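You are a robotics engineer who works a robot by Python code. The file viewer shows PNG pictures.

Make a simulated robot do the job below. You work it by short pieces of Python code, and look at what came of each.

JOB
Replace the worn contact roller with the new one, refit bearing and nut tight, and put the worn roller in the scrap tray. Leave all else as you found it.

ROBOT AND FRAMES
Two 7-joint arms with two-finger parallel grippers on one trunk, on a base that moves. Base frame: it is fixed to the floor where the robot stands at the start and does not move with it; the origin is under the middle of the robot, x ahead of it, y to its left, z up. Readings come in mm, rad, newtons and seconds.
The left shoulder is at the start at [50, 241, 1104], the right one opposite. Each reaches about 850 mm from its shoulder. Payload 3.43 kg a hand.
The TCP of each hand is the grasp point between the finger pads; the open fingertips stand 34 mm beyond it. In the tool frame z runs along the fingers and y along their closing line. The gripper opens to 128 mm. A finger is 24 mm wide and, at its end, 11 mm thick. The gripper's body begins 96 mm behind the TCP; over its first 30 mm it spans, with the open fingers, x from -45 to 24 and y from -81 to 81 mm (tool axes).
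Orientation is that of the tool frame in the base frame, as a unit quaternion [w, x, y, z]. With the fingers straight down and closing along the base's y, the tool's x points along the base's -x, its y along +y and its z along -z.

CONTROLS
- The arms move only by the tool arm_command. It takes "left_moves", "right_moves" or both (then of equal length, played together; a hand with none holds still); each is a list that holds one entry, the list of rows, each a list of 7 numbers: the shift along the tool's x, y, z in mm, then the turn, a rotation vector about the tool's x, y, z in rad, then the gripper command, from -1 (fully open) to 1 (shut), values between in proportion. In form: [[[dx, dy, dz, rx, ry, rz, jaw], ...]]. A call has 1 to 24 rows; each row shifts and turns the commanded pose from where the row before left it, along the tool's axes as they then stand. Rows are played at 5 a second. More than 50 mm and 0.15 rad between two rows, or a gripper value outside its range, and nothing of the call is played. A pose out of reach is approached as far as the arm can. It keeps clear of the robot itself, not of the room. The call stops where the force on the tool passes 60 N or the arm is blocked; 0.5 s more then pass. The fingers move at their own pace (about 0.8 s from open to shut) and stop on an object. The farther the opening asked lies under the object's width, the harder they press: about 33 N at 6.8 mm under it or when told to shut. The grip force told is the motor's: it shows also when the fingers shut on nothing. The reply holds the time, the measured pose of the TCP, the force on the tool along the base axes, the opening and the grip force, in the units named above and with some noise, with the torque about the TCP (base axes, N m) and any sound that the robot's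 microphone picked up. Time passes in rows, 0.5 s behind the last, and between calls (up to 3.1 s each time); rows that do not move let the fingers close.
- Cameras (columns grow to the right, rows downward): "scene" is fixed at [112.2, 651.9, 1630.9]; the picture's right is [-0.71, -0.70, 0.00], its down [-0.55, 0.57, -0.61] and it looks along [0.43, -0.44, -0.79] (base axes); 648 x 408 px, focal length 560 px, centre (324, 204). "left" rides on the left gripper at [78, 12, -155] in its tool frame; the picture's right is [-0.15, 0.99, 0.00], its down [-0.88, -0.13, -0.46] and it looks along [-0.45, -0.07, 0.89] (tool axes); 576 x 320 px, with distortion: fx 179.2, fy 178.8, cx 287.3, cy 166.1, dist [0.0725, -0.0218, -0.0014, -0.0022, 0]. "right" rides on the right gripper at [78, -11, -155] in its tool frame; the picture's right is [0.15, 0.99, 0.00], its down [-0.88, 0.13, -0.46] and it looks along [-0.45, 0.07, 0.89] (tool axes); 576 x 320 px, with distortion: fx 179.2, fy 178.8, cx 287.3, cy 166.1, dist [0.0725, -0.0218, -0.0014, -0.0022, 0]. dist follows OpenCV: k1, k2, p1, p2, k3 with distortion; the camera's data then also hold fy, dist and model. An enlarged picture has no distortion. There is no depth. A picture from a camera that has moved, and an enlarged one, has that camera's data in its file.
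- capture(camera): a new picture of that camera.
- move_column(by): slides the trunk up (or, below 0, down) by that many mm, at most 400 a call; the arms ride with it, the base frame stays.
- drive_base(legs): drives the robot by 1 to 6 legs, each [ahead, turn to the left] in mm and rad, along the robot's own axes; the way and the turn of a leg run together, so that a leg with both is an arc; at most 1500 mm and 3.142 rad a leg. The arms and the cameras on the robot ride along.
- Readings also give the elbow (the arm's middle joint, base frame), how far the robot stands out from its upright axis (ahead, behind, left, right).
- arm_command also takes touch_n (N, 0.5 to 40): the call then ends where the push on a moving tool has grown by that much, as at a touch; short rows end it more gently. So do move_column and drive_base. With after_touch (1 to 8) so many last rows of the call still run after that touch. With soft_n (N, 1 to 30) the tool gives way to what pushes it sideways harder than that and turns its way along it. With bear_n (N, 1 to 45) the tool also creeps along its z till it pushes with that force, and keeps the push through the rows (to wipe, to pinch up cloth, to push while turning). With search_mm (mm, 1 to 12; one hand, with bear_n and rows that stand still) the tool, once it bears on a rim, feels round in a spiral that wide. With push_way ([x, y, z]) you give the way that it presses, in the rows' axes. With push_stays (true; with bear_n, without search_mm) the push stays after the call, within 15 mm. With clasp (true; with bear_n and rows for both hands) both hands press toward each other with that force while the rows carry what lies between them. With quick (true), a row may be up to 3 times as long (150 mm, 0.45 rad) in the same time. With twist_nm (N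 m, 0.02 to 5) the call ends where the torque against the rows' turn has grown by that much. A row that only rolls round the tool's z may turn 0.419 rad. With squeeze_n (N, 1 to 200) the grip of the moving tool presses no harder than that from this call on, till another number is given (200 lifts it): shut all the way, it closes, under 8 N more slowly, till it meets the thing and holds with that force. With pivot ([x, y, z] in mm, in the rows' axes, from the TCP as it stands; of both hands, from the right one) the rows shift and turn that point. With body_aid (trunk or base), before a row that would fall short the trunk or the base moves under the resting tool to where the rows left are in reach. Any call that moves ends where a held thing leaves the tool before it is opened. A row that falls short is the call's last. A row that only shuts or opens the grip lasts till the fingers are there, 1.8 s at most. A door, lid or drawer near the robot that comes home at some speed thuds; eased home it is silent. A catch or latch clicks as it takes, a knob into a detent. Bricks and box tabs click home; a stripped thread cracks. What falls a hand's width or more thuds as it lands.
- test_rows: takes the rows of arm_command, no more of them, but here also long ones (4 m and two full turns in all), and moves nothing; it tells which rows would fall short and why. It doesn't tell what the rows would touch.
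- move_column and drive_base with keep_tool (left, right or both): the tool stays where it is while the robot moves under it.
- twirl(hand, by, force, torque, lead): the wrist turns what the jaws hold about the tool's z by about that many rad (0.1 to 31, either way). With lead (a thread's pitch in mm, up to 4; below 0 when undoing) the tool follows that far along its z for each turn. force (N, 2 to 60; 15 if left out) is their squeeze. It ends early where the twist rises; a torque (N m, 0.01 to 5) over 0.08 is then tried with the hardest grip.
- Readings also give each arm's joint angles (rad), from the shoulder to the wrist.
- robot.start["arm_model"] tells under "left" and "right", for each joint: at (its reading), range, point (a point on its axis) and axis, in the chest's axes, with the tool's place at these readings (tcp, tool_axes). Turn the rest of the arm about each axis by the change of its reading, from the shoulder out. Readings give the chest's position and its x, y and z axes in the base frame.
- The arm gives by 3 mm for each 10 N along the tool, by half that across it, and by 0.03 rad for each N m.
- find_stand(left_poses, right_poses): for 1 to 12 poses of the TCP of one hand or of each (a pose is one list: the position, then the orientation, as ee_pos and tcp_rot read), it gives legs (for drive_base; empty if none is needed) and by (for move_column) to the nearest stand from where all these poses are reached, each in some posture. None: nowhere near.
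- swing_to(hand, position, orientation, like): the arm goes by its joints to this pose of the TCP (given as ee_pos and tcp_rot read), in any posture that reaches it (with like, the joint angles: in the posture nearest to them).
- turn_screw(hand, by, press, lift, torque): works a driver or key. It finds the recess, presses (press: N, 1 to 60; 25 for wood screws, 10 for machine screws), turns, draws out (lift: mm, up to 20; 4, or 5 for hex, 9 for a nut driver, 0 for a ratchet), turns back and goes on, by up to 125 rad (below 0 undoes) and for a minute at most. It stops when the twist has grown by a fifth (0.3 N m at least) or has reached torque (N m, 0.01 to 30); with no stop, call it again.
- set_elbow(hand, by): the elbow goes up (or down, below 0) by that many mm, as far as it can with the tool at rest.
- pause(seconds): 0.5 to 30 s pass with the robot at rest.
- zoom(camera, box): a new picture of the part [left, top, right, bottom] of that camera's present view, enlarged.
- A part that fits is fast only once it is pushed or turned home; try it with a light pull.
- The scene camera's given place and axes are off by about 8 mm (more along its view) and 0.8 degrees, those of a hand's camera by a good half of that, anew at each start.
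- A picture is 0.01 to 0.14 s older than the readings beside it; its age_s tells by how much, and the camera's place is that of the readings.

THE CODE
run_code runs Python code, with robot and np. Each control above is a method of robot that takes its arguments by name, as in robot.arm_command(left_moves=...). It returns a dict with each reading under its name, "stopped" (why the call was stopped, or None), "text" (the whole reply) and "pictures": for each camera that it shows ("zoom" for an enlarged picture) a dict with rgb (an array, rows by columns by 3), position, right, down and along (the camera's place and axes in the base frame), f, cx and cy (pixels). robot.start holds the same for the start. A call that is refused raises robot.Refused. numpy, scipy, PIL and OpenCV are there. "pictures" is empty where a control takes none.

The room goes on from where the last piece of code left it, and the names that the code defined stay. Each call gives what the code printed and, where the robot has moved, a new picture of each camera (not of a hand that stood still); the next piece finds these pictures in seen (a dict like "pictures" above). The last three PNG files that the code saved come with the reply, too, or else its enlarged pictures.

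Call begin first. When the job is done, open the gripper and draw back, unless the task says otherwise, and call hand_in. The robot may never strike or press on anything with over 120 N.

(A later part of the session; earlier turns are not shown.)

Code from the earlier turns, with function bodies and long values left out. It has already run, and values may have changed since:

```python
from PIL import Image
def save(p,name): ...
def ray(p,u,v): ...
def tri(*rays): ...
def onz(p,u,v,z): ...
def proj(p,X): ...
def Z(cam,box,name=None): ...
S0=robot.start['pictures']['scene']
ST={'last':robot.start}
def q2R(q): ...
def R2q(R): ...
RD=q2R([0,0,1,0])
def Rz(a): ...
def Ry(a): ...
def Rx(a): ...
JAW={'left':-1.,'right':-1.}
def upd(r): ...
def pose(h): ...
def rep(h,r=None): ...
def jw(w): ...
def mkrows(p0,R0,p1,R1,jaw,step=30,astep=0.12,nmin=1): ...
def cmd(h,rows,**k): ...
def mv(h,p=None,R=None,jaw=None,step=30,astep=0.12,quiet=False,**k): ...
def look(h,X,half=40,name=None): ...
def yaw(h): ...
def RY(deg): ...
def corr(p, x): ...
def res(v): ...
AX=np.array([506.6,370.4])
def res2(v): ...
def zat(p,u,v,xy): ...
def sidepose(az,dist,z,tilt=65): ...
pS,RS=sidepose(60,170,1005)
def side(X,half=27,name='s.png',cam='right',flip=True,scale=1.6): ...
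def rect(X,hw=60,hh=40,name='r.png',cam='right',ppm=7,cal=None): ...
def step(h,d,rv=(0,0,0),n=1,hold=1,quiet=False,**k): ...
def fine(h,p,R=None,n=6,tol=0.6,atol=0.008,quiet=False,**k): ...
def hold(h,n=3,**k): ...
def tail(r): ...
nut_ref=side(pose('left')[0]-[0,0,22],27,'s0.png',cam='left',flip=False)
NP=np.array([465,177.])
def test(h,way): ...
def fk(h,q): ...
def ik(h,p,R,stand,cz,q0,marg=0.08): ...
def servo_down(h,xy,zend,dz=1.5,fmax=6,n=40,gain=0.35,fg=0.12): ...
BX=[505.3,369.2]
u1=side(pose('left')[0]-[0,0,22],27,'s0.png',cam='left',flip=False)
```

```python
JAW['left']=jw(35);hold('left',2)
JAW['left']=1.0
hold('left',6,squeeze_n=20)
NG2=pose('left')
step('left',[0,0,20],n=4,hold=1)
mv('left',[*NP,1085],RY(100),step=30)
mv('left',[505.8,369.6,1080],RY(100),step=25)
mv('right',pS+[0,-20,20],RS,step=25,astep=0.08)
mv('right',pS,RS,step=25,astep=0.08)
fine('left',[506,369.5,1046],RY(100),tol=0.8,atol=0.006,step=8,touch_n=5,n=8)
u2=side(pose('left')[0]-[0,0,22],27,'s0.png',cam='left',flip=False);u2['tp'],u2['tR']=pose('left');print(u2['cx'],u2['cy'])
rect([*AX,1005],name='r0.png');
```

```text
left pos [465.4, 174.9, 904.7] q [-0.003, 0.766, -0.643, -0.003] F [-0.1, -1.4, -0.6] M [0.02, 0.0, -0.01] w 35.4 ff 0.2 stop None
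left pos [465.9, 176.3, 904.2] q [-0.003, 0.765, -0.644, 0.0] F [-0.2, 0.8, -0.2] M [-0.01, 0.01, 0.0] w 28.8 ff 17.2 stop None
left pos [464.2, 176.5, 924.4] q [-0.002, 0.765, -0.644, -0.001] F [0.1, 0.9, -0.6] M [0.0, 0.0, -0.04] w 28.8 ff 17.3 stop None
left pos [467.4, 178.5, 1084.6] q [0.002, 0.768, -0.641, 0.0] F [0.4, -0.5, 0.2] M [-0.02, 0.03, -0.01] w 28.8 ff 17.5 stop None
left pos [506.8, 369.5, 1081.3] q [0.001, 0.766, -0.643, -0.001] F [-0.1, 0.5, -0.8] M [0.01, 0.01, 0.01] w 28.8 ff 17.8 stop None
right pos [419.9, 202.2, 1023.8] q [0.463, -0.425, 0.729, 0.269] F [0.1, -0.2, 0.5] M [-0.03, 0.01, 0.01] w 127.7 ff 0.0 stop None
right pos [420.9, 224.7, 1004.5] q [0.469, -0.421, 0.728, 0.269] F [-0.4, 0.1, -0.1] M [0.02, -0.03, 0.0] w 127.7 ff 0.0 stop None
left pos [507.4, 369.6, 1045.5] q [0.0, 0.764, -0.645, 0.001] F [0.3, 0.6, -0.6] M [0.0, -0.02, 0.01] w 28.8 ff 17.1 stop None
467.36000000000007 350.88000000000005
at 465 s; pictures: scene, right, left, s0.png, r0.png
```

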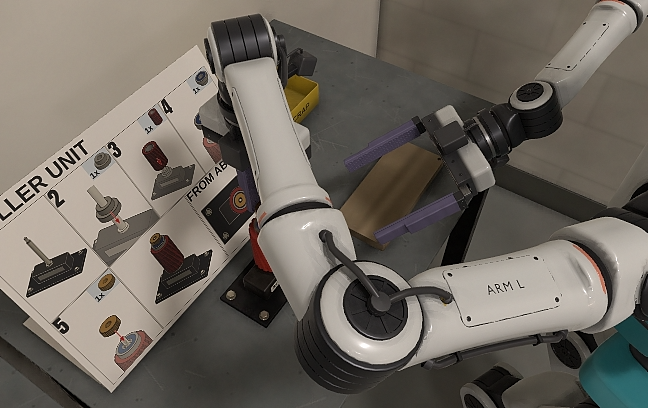

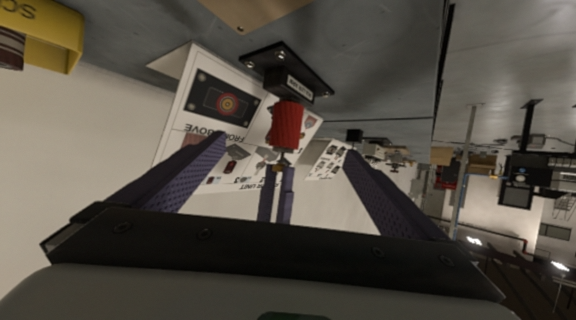

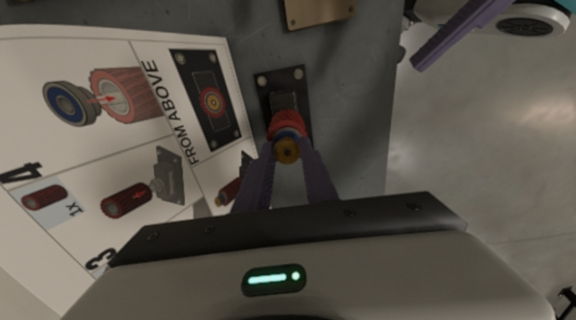

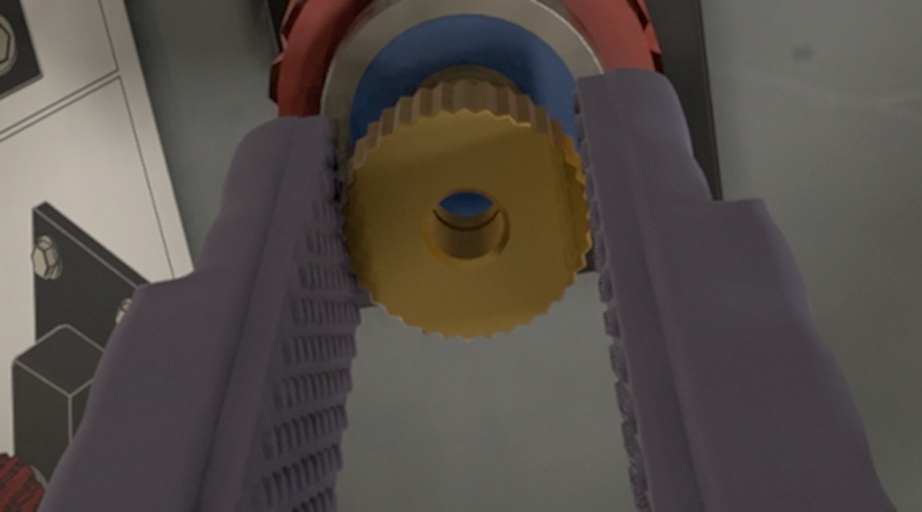

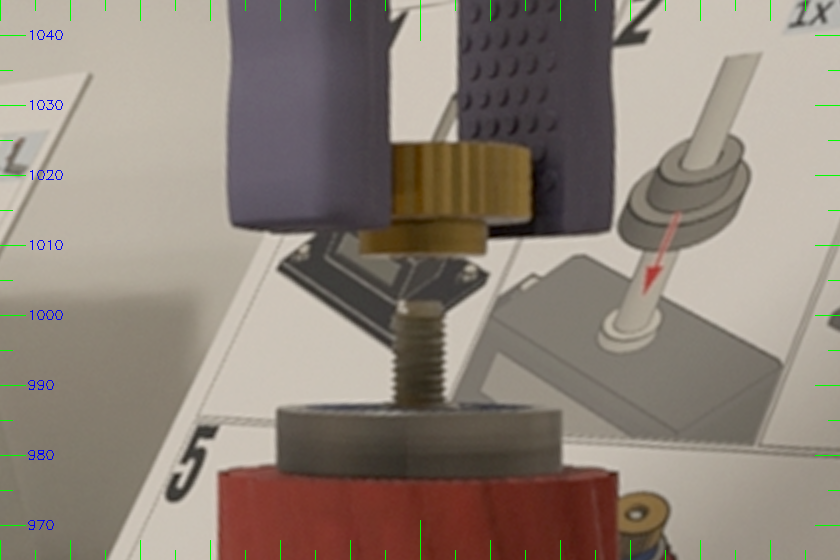

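```python
r=servo_down('left',[506.6,369.8],1029,dz=1.2,fmax=4)
rect([*AX,1005],name='r0.png')
side(pose('left')[0]-[0,0,22],27,'s0.png',cam='left',flip=False);
```

```text
[506.7, 369.3, 1044.8] [0.1, 0.4, -0.8] [0.03, 0.0, -0.01] 
[505.8, 370.0, 1045.2] [-0.1, -0.2, -1.0] [0.02, 0.0, 0.01] 
[506.9, 369.2, 1042.4] [-0.9, -0.8, -0.8] [0.0, -0.02, 0.01] 
[505.7, 369.7, 1041.1] [-0.7, -0.1, -0.4] [0.01, 0.0, -0.05] 
[505.1, 369.2, 1039.7] [0.1, -0.8, -0.9] [0.0, -0.03, -0.01] 
[506.3, 369.0, 1040.0] [0.0, -0.4, -0.7] [0.0, 0.02, -0.02] 
[505.6, 369.4, 1038.0] [0.4, -0.8, -1.7] [0.0, 0.0, -0.02] 
[506.9, 370.0, 1037.4] [-1.5, -1.0, 0.4] [-0.06, 0.05, -0.02] 
[506.9, 370.0, 1037.0] [-1.7, -2.5, 1.0] [-0.04, 0.07, 0.02] 
[507.0, 368.6, 1035.3] [-2.3, -2.0, 0.2] [-0.02, 0.06, -0.01] 
[506.1, 369.6, 1032.3] [-1.3, -0.9, -1.0] [-0.05, 0.05, -0.02] 
[506.3, 369.6, 1031.5] [-2.2, -1.4, -0.3] [-0.06, 0.06, 0.01] 
[506.8, 369.3, 1030.8] [-1.3, 0.2, 0.7] [-0.09, 0.12, -0.01] 
[506.8, 369.4, 1030.8] [-2.4, -2.1, 1.3] [0.0, 0.1, -0.01] 
[506.8, 369.3, 1030.8] [-1.4, -1.7, 3.8] [-0.06, 0.13, -0.01] 
[506.8, 369.3, 1030.8] [-2.3, -1.8, 6.0] [-0.05, 0.13, 0.0]
at 473 s; pictures: scene, left, r0.png, s0.png
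```

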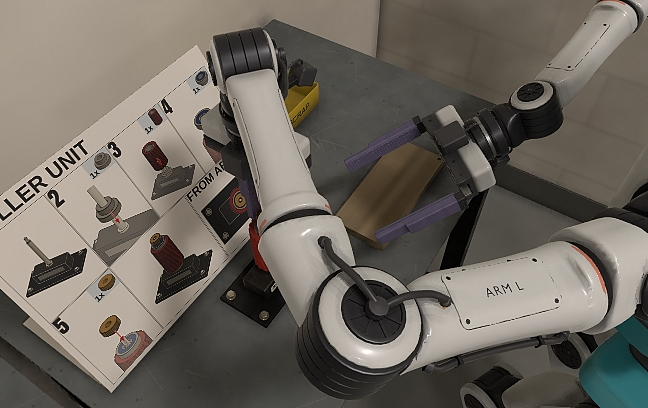

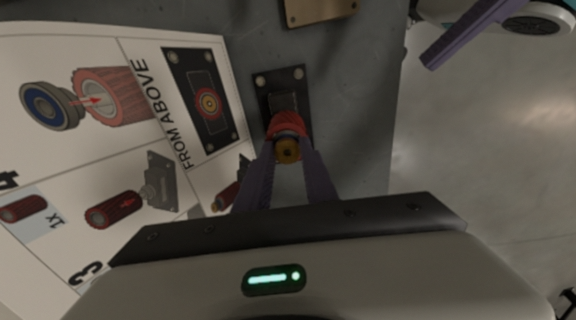

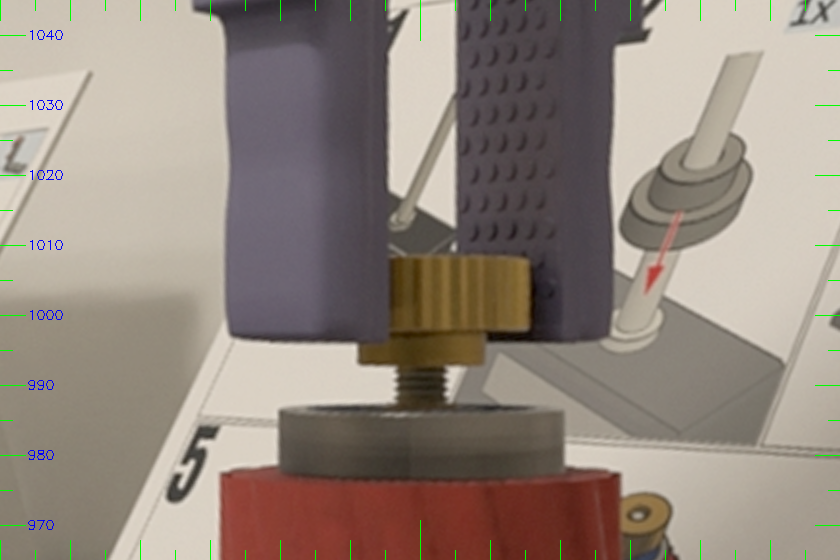

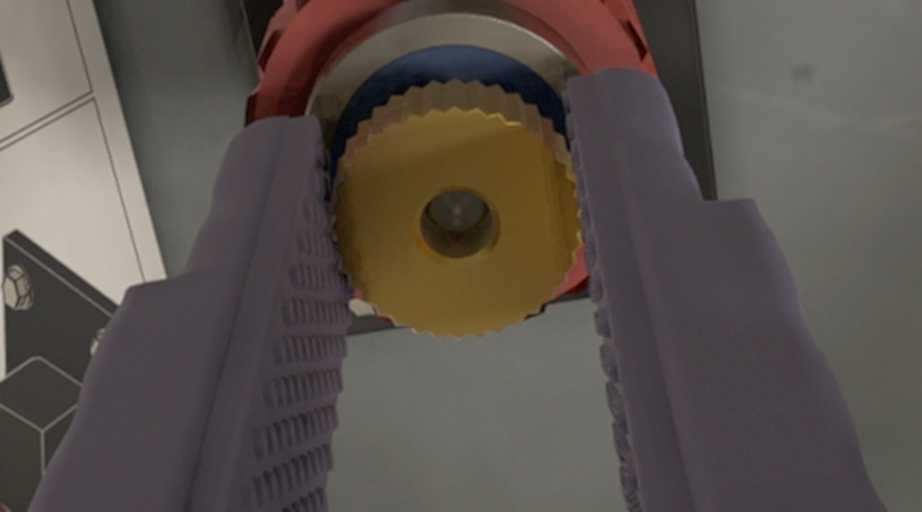

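```python
step('left',[-0.7,-0.4,0.6],hold=2)
print([l for l in ST['last']['text'].split('\n') if 'allow' in l])
for i in range(3):
    r=cmd('left',[[0,0,0.025,0,0,0.125,1]]*4+[[0,0,0,0,0,0,1]]*2,twist_nm=0.15);rep('left');print(round(yaw('left'),1))
    if r['stopped']: break
rect([*AX,1005],name='r0.png');
```

```text
left pos [506.7, 369.3, 1030.8] q [0.0, 0.765, -0.644, 0.001] F [-0.6, -0.3, 5.7] M [-0.04, 0.12, -0.04] w 28.7 ff 17.6 stop None
["left joints allow a turn about the tool's z of: [2.094, -3.84]"]
left pos [506.3, 369.2, 1030.6] q [0.003, -0.583, 0.812, -0.001] F [0.7, 1.4, 6.1] M [0.03, 0.08, 0.05] w 28.7 ff 17.2 stop None
71.4
left pos [505.1, 369.4, 1030.5] q [0.0, -0.364, 0.931, 0.002] F [-2.2, 1.6, 7.4] M [0.02, 0.06, 0.03] w 28.7 ff 17.4 stop None
42.7
left pos [504.9, 369.4, 1030.3] q [0.002, -0.124, 0.992, 0.003] F [-1.2, 3.7, 7.1] M [0.06, 0.04, 0.0] w 28.7 ff 17.3 stop None
14.2
at 478 s; pictures: scene, left, r0.png
```

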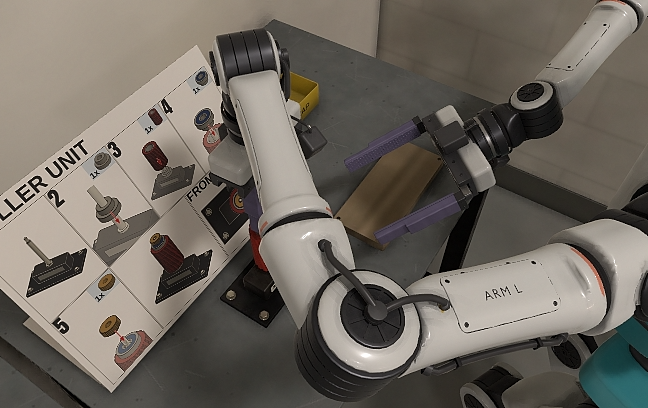

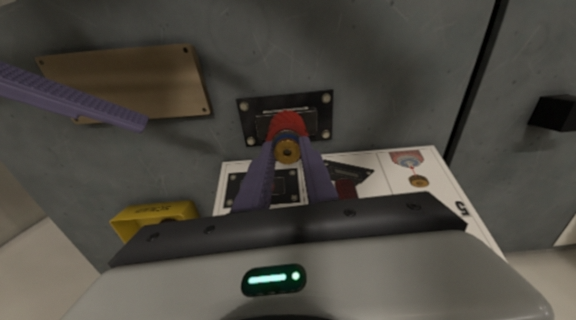

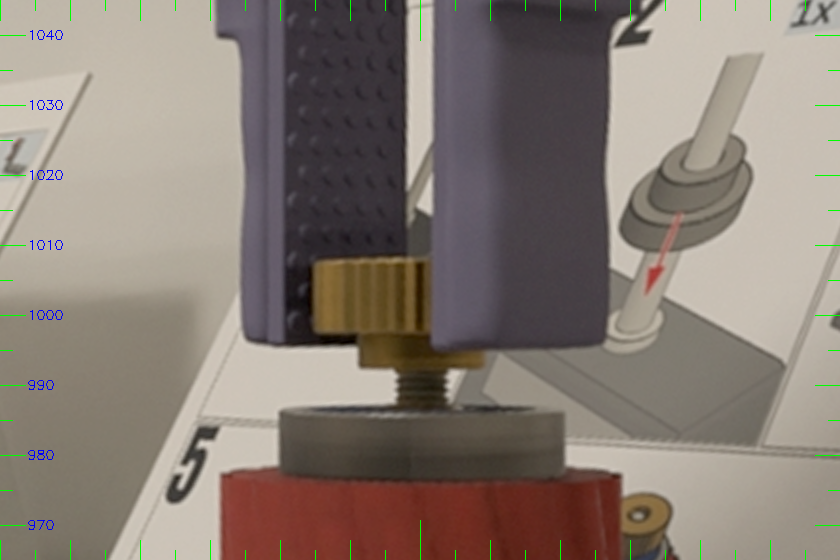

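```python
step('left',[0,0,2.3],hold=1)
JAW['left']=jw(42);hold('left',3)
mv('left',[505.8,369.8,1030.8],RY(100),astep=0.12)
mv('left',[505.8,369.8,1030.8],RY(180),astep=0.12)
fine('left',[505.8,369.8,1030.8],RY(180),tol=0.8,atol=0.008)
r=upd(robot.twirl(hand='left',by=4*np.pi,force=15,lead=1.25));tail(r)
rect([*AX,1005],name='r0.png');print(yaw('left'))
```

```text
left pos [504.9, 369.5, 1030.3] q [0.003, -0.125, 0.992, 0.003] F [-1.8, 2.5, 2.0] M [0.03, -0.01, 0.0] w 28.7 ff 17.0 stop None
left pos [504.8, 369.7, 1030.4] q [0.003, -0.126, 0.992, 0.003] F [0.1, -0.4, 0.4] M [0.01, 0.02, -0.02] w 41.8 ff 0.1 stop None
left pos [507.9, 367.8, 1029.9] q [0.004, 0.763, -0.646, -0.001] F [0.8, 0.2, -0.2] M [0.01, -0.02, 0.0] w 41.8 ff 0.1 stop None
left pos [504.8, 370.7, 1031.2] q [0.001, 1.0, 0.004, 0.0] F [-0.2, 0.0, 0.4] M [0.01, 0.05, 0.02] w 41.8 ff 0.1 stop None
left pos [506.1, 370.5, 1030.3] q [0.0, 1.0, 0.001, 0.001] F [1.3, -0.2, 0.1] M [0.01, 0.05, 0.03] w 41.8 ff 0.0 stop None
left_ee_pos: [508.1, 369.5, 1027.1]
left_tcp_rot: [-0.001, -0.001, 1.0, 0.002]
left_ft_force: [-0.7, -0.1, 0.1]
left_mean force: [0.0, -0.16, 0.02]
left_moment: [0.0, -0.02, 0.01]
left_gripper_width: 44.8
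left_finger_force: 0.0
fingers rolled: 12.566
strokes: 5
0.11482035879717206
at 529 s; pictures: scene, left, r0.png
```

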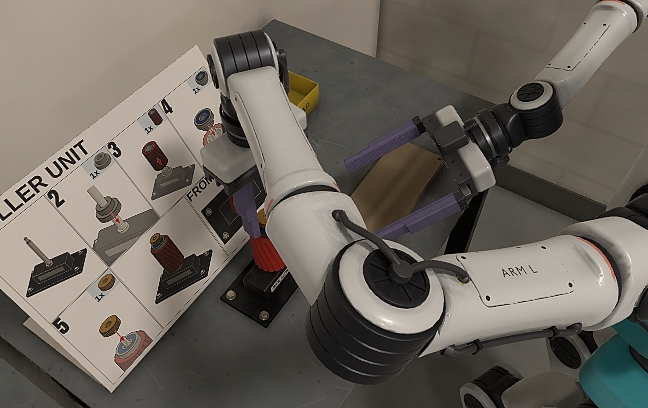

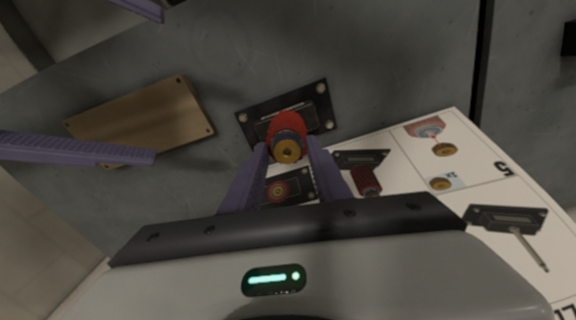

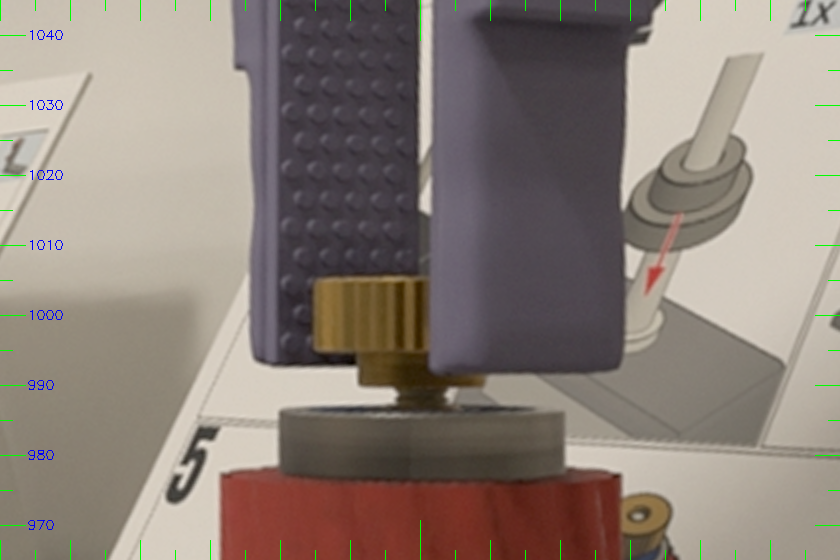

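```python
JAW['left']=jw(44)
mv('left',[505.8,369.8,1028.3],RY(100),astep=0.12)
mv('left',[505.8,369.8,1028.3],RY(180),astep=0.12)
fine('left',[505.8,369.8,1028.3],RY(180),tol=0.8,atol=0.008)
r=upd(robot.twirl(hand='left',by=14,force=15,lead=1.25));tail(r)
rect([*AX,1005],name='r0.png');print(yaw('left'))
```

```text
left pos [504.1, 370.4, 1028.1] q [0.0, 0.767, -0.642, -0.001] F [-0.3, -0.2, -0.6] M [-0.02, -0.01, -0.02] w 44.8 ff 0.0 stop None
left pos [504.7, 369.4, 1028.6] q [0.0, 1.0, -0.001, 0.003] F [0.0, 0.7, 0.9] M [-0.01, 0.0, 0.02] w 44.8 ff 0.0 stop None
left pos [504.9, 369.4, 1028.1] q [-0.004, 1.0, 0.001, 0.001] F [-0.7, 1.3, 0.0] M [0.02, -0.01, 0.01] w 44.8 ff 0.1 stop None
left_ee_pos: [506.6, 370.4, 1025.4]
left_tcp_rot: [0.001, 1.0, -0.002, 0.005]
left_ft_force: [0.4, -0.7, 0.1]
left_mean force: [0.04, 0.18, 0.05]
left_moment: [0.0, -0.01, -0.02]
left_gripper_width: 44.0
left_finger_force: 0.0
fingers rolled: 11.502
strokes: 7
stopped: it turns too hard, or the strokes slip, at about 0.40 N m
179.77138465173496
at 592 s; pictures: scene, left, r0.png
```

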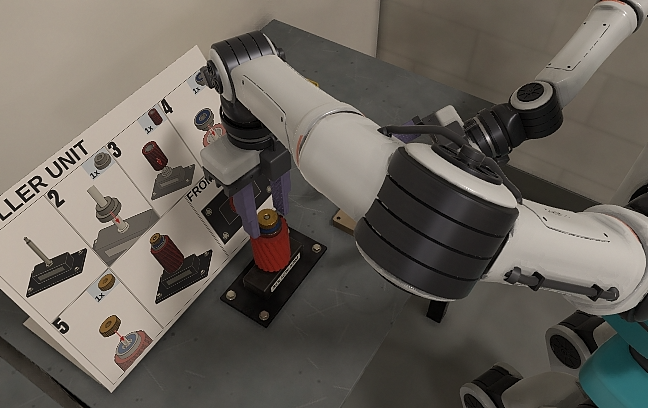

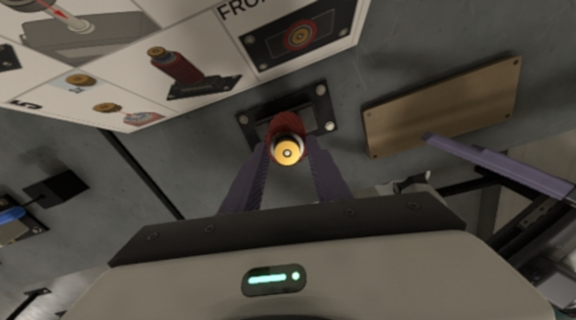

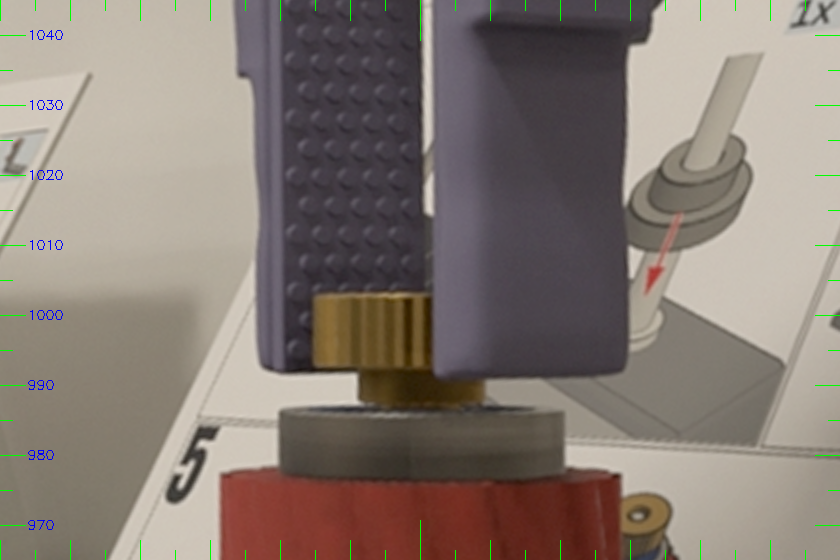

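```python
JAW['left']=jw(44)
fine('left',[505.8,369.8,1026],RY(170),tol=0.8,atol=0.008)
JAW['left']=jw(34);hold('left',2)
JAW['left']=1.0
hold('left',6,squeeze_n=200)
t0=side([*AX,1002],27,'s0.png',cam='left',flip=False)
for i in range(10):
    r=cmd('left',[[0,0,0,0,0,0.025,1]]*2+[[0,0,0,0,0,0,1]]*2,twist_nm=0.7)
    print(round(yaw('left'),1),r['left_moment'],r['left_ft_force'],r['left_gripper_width'],r['stopped'],[l for l in r['text'].split('\n') if 'sound' in l or 'hear' in l or 'crack' in l])
    if r['stopped'] or abs(r['left_moment'][2])>0.6: break
t1=side([*AX,1002],27,'s1.png',cam='left',flip=False)
```

```text
left pos [505.3, 370.0, 1026.8] q [-0.002, 0.996, -0.087, 0.001] F [-0.5, -0.8, 0.3] M [0.03, 0.02, 0.01] w 44.0 ff 0.2 stop None
left pos [505.3, 370.0, 1026.8] q [-0.002, 0.996, -0.087, 0.001] F [-0.3, 0.1, -0.1] M [-0.01, 0.02, -0.03] w 34.7 ff 0.1 stop None
left pos [505.3, 369.8, 1026.9] q [-0.002, 0.996, -0.087, 0.001] F [-1.4, -0.1, 0.0] M [-0.04, -0.03, -0.01] w 28.3 ff 32.7 stop None
167.6 [-0.09, 0.1, 0.2] [-1.9, 1.0, 0.2] 28.2 None []
164.7 [0.0, -0.04, 0.22] [1.2, 1.7, -0.7] 28.2 None []
162.2 [-0.03, 0.01, 0.32] [-0.6, 0.7, -1.2] 28.1 None []
159.6 [-0.02, -0.03, 0.39] [-0.4, -0.2, -0.7] 28.2 None []
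156.7 [0.03, -0.02, 0.45] [-0.2, 0.5, -0.3] 28.2 None []
153.7 [-0.02, 0.0, 0.42] [0.3, -0.5, 0.3] 28.6 None []
150.7 [0.04, 0.02, 0.31] [-1.5, -0.5, -0.8] 28.6 None []
148.0 [-0.01, -0.01, 0.27] [-0.2, -1.6, -2.4] 28.5 None []
145.1 [0.02, 0.02, 0.24] [1.2, 1.7, 0.0] 28.3 None []
141.7 [0.09, -0.04, 0.15] [1.1, 3.8, -1.9] 28.4 None []
at 609 s; pictures: scene, left, s0.png, s1.png
```

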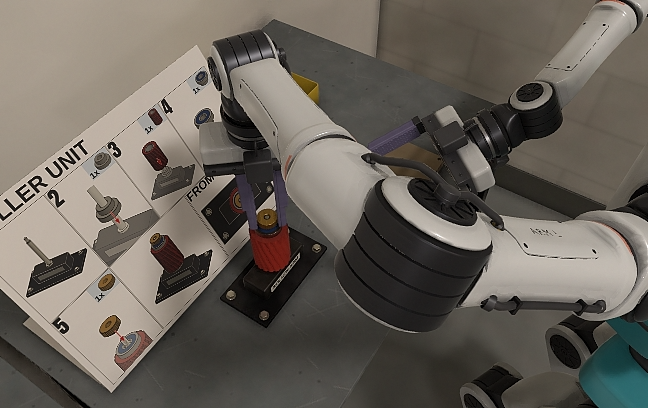

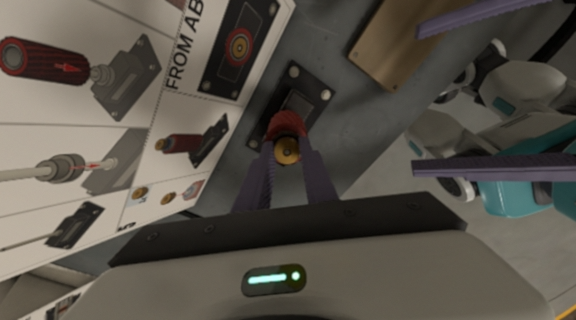

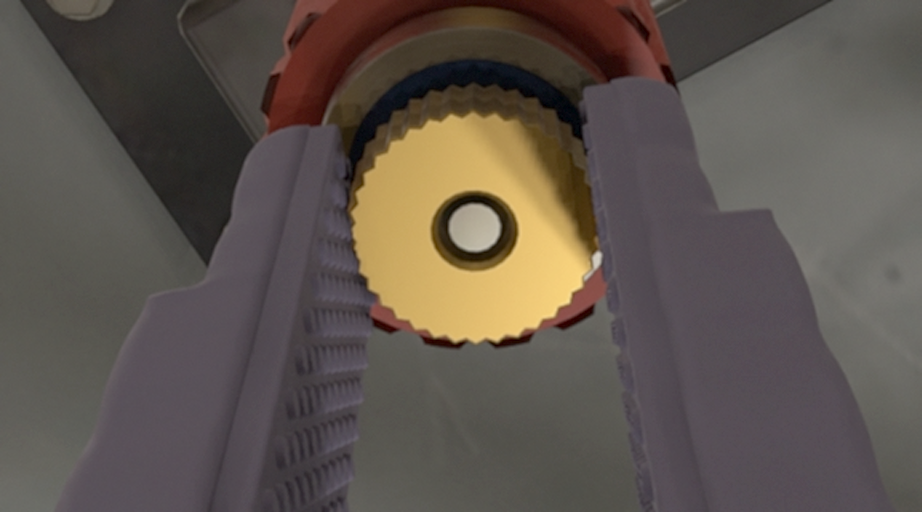

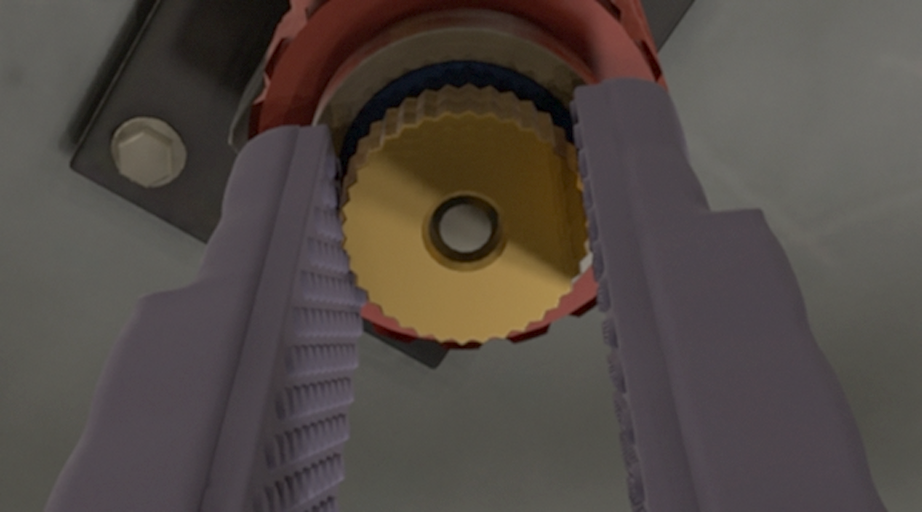

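```python
print(r['text'])
JAW['left']=jw(44);hold('left',3)
mv('left',[505.6,369.8,1026.5],RY(80),astep=0.12)
fine('left',[505.6,369.8,1026.5],RY(80),tol=0.8,atol=0.008)
JAW['left']=jw(34);hold('left',2)
JAW['left']=1.0
hold('left',6,squeeze_n=200)
def strip(): return rect([*AX,997.5],hw=18,hh=3,ppm=20,name=None)
ims=[strip()];log=[]
for i in range(12):
    r=cmd('left',[[0,0,0,0,0,0.025,1]]*2+[[0,0,0,0,0,0,1]]*2,twist_nm=0.7)
    print(round(yaw('left'),1),r['left_moment'],r['left_ft_force'],r['left_gripper_width'],r['stopped'])
    ims.append(strip())
    if r['stopped'] or abs(r['left_moment'][2])>0.7: break
Image.fromarray(np.vstack([im[30:-30] for im in ims])).save('k.png')
```

```text
clock: 608.5
left_ee_pos: [505.5, 369.7, 1027.1]
left_tcp_rot: [-0.002, 0.945, -0.328, -0.001]
left_ft_force: [1.1, 3.8, -1.9]
left_mean force: [0.55, 2.61, -1.17]
left_moment: [0.09, -0.04, 0.15]
left_gripper_width: 28.4
left_finger_force: 32.8
left_joint angles: [-0.173, 2.154, 0.042, 1.674, -1.011, 1.379, -0.297]
left_elbow: [221.7, 462.4, 1311.6]
right_ee_pos: [420.7, 223.7, 1003.7]
right_tcp_rot: [0.468, -0.42, 0.73, 0.268]
right_ft_force: [-0.2, -0.5, -0.1]
right_mean force: [0.07, -0.45, 0.25]
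right_moment: [-0.05, -0.01, 0.0]
right_gripper_width: 127.7
right_finger_force: 0.0
right_joint angles: [1.686, -0.168, -1.792, 1.698, -2.635, 0.538, -1.808]
right_elbow: [295.5, -253.3, 1177.0]
left joints allow a turn about the tool's z of: [2.793, -3.491]
trunk travel left (down, up): [-316.0, 85.0]
robot x, y, heading: [2.7, -0.5, -0.259]
stands out: [486.0, 280.0, 564.0, 299.0]
chest position: [0.1, 0.2, 1145.0]
chest axes: [[0.9673, -0.2535, -0.0003], [0.2535, 0.9673, -0.0007], [0.0004, 0.0006, 1.0]]
left pos [505.9, 369.8, 1026.9] q [-0.002, 0.945, -0.328, 0.002] F [-0.3, 0.4, -0.1] M [0.0, -0.03, 0.01] w 44.7 ff 0.0 stop None
left pos [506.0, 370.0, 1026.6] q [-0.001, -0.64, 0.769, 0.0] F [0.2, -0.5, 0.1] M [0.01, 0.0, 0.0] w 44.7 ff 0.0 stop None
left pos [506.2, 369.8, 1026.3] q [-0.002, -0.644, 0.765, 0.0] F [-0.5, -0.4, -0.6] M [-0.05, -0.02, 0.01] w 44.7 ff 0.0 stop None
left pos [505.7, 369.3, 1026.1] q [-0.001, -0.644, 0.765, 0.0] F [0.1, -0.4, 1.1] M [-0.02, -0.03, -0.01] w 34.2 ff 0.1 stop None
left pos [505.3, 368.4, 1025.2] q [-0.002, -0.644, 0.765, 0.0] F [2.2, -0.2, -0.1] M [0.04, 0.03, 0.0] w 28.4 ff 33.0 stop None
77.7 [-0.01, -0.04, 0.26] [0.8, 0.5, 0.4] 28.3 None
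74.7 [-0.04, 0.02, 0.17] [0.6, 0.1, 0.0] 28.3 None
71.8 [0.0, 0.01, 0.32] [-1.3, -0.2, -0.7] 28.3 None
69.2 [0.0, -0.01, 0.43] [-0.3, 0.1, 1.2] 28.3 None
66.4 [0.03, 0.0, 0.42] [0.4, 0.2, 0.8] 28.2 None
63.4 [0.03, 0.03, 0.4] [0.2, -0.9, -0.9] 28.6 None
60.7 [0.0, -0.01, 0.32] [-0.3, -0.3, 0.3] 28.7 None
57.5 [-0.04, 0.0, 0.31] [0.1, -0.1, 0.6] 28.7 None
54.8 [-0.02, 0.03, 0.24] [0.0, 0.3, -0.3] 28.4 None
51.7 [-0.07, 0.04, 0.17] [0.0, -0.8, 0.3] 28.4 None
48.9 [0.0, -0.02, 0.22] [-0.3, 0.0, 0.9] 28.0 None
46.3 [0.0, 0.02, 0.31] [-1.7, 1.8, -1.0] 27.9 None
at 627 s; pictures: scene, left, k.png
```

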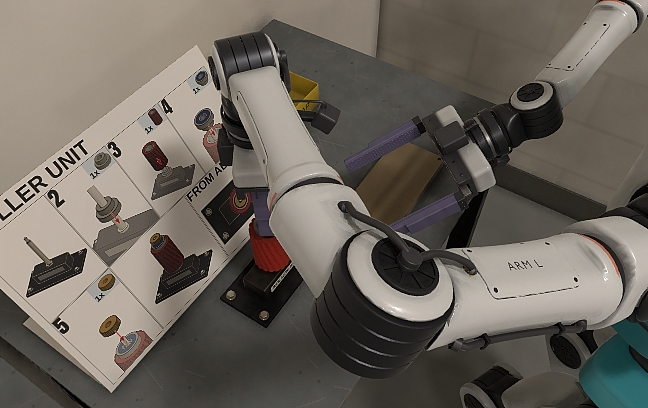

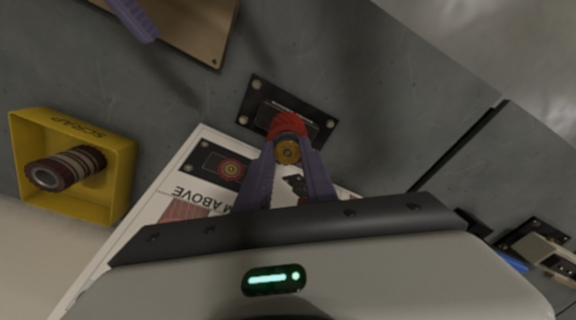

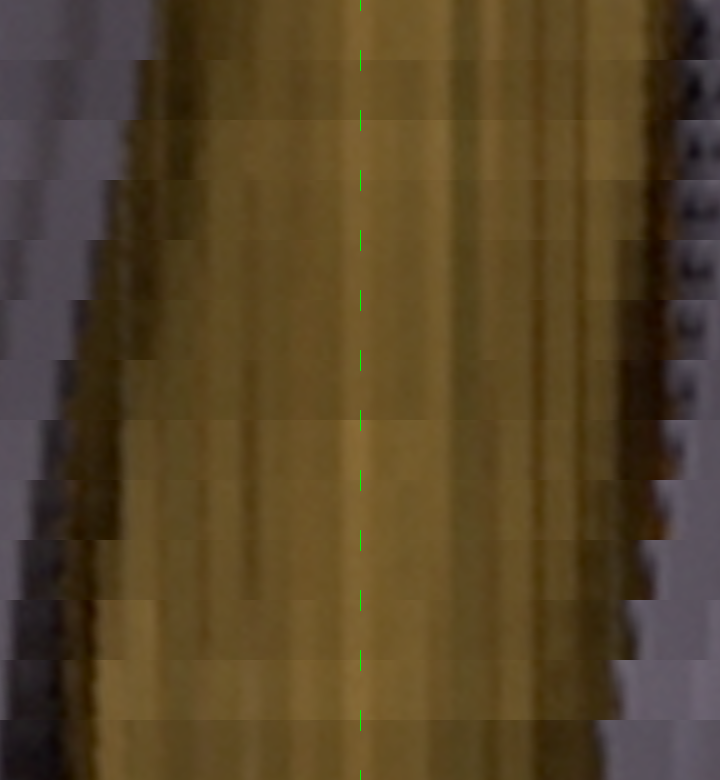

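```python
cmd('left',[[0,0,0,0,0,-0.008,1]]+[[0,0,0,0,0,0,1]])
JAW['left']=jw(50);hold('left',4)
JAW['left']=-1.0
mv('left',[505.8,369.8,1050],None,step=8)
mv('left',[490,375,1140],None,step=20)
rect([*AX,1000],name='r0.png')
rect([*AX,945],hw=70,hh=70,ppm=5,name='r1.png')
side([*AX,985],27,'s0.png',cam='left',flip=False);
```

```text
left pos [505.3, 368.3, 1025.4] q [0.0, -0.393, 0.92, 0.0] F [0.7, -1.4, -0.3] M [-0.01, 0.02, 0.0] w 50.2 ff 0.0 stop None
left pos [505.4, 370.0, 1051.0] q [0.001, -0.394, 0.919, -0.001] F [1.6, 0.1, -0.1] M [-0.02, 0.01, 0.01] w 127.8 ff 0.1 stop None
left pos [487.9, 374.2, 1141.3] q [0.001, -0.393, 0.92, -0.001] F [0.0, 0.7, 0.5] M [0.0, -0.01, -0.04] w 127.8 ff 0.0 stop None
at 632 s; pictures: scene, left, r0.png, r1.png, s0.png
```

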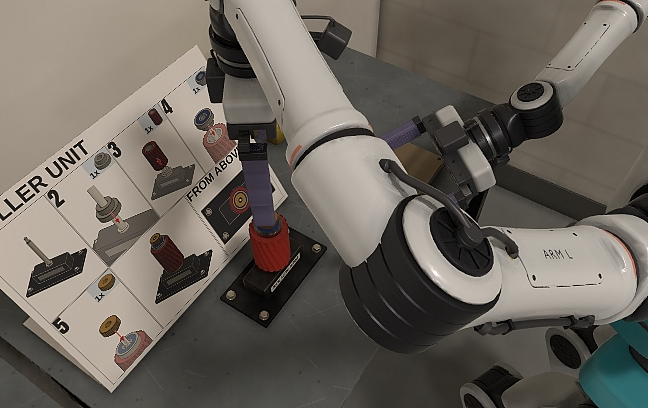

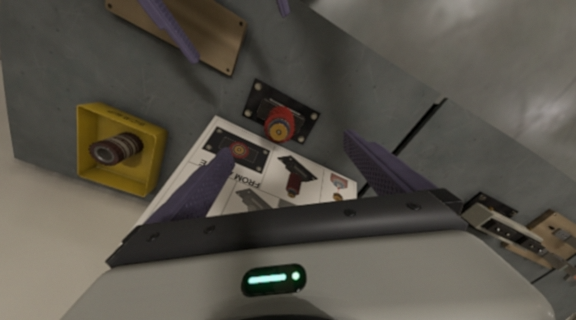

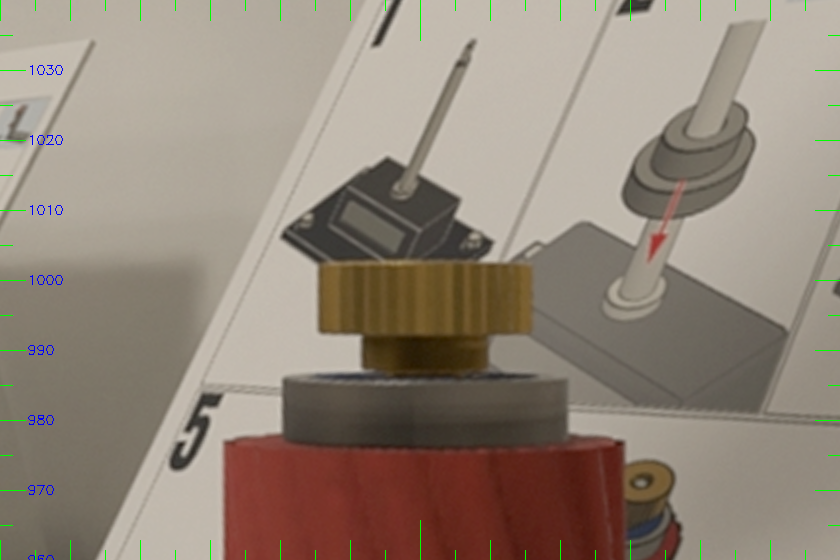

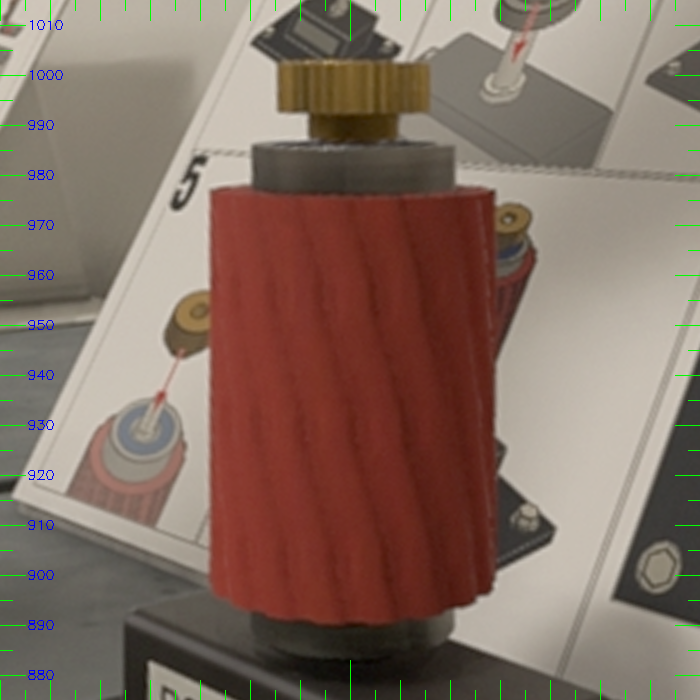

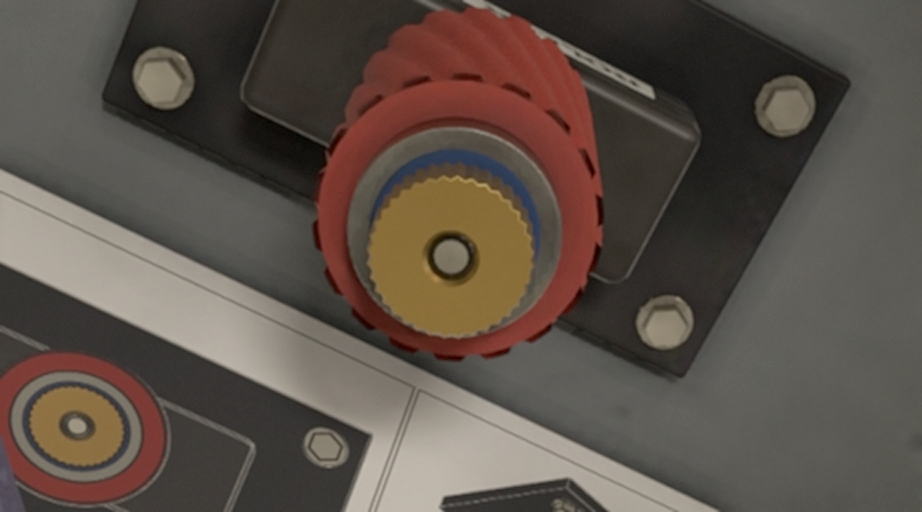

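```python
mv('right',[330,-60,1150],Rz(np.radians(60))@Ry(np.radians(-50))@RD,step=25,astep=0.08)
print(test('left',[([370,250,1215],RY(30))]))
mv('left',[370,250,1215],RY(30),step=25)
r=upd(robot.drive_base(legs=[[0,0.259]]));print(r['stopped'],r['robot x, y, heading']);rep('left');rep('right')
upd(robot.pause(seconds=2))
sc_end=robot.capture(camera='scene')['pictures']['scene']
a=np.asarray(S0['rgb']).astype(np.uint8);b=np.asarray(sc_end['rgb']).astype(np.uint8)
Image.fromarray(np.hstack([a[:,:450],b[:,:450]])).save('cmp.png')
Z('scene',[215,195,323,263],'z0.png');Z('scene',[200,45,340,150],'z1.png');
```

```text
right pos [331.4, -58.3, 1151.1] q [0.362, -0.452, 0.787, 0.212] F [-0.1, -0.2, 0.0] M [0.01, 0.01, 0.04] w 127.7 ff 0.1 stop None
every row is in reach
left pos [373.3, 250.9, 1214.1] q [-0.002, -0.258, 0.966, 0.001] F [0.6, 0.0, -0.6] M [-0.02, 0.0, 0.0] w 127.8 ff 0.2 stop None
None [1.8, -0.8, 0.005]
left pos [295.9, 337.3, 1214.8] q [-0.005, -0.382, 0.924, 0.0] F [-0.8, 0.3, -0.5] M [0.0, 0.01, -0.02] w 127.8 ff 0.0 stop None
right pos [336.2, 29.5, 1151.7] q [0.332, -0.551, 0.721, 0.258] F [0.3, -1.0, 0.6] M [0.0, 0.03, -0.02] w 127.7 ff 0.0 stop None
at 641 s; pictures: scene, right, left, cmp.png, z0.png, z1.png
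```

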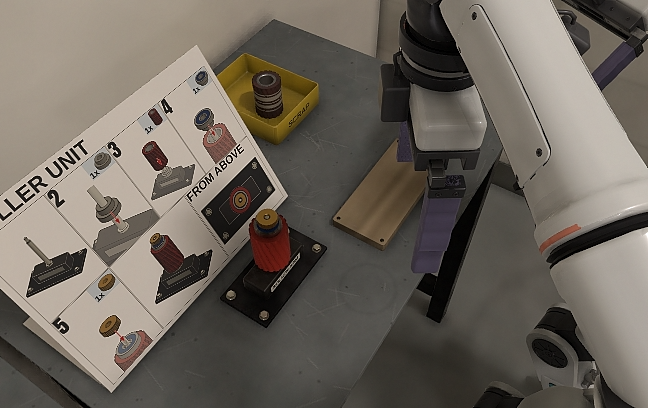

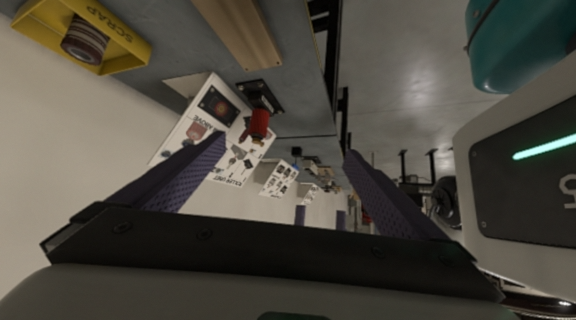

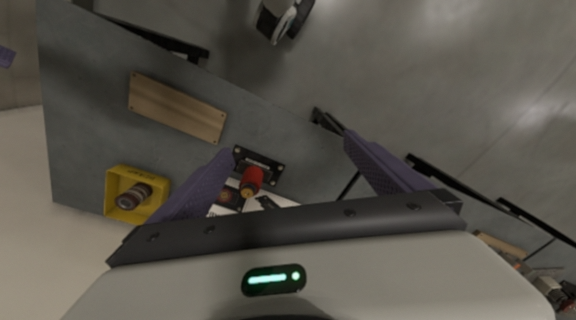

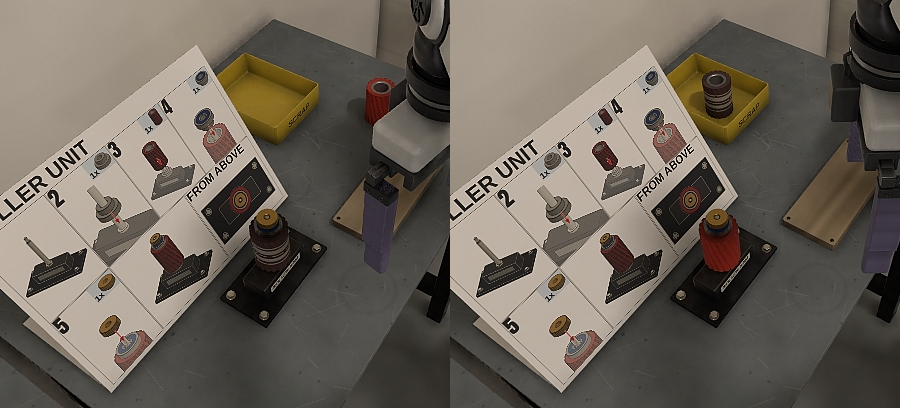

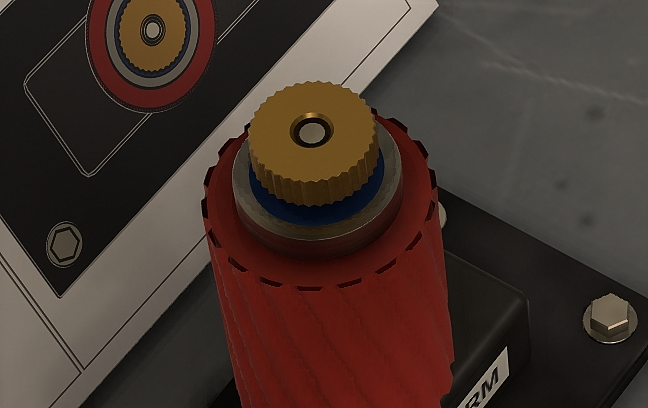

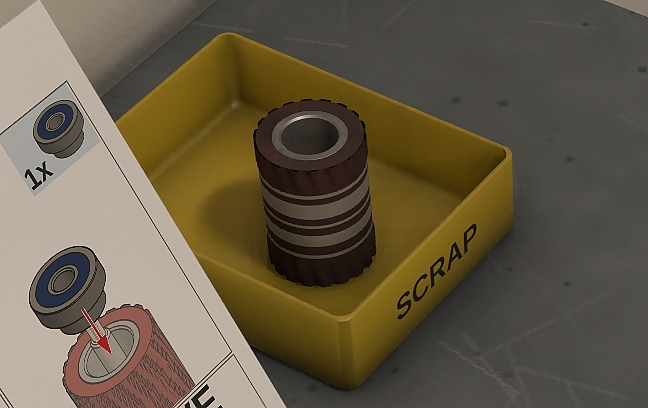

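Request:
hand_in()

```text
Handed in.
```

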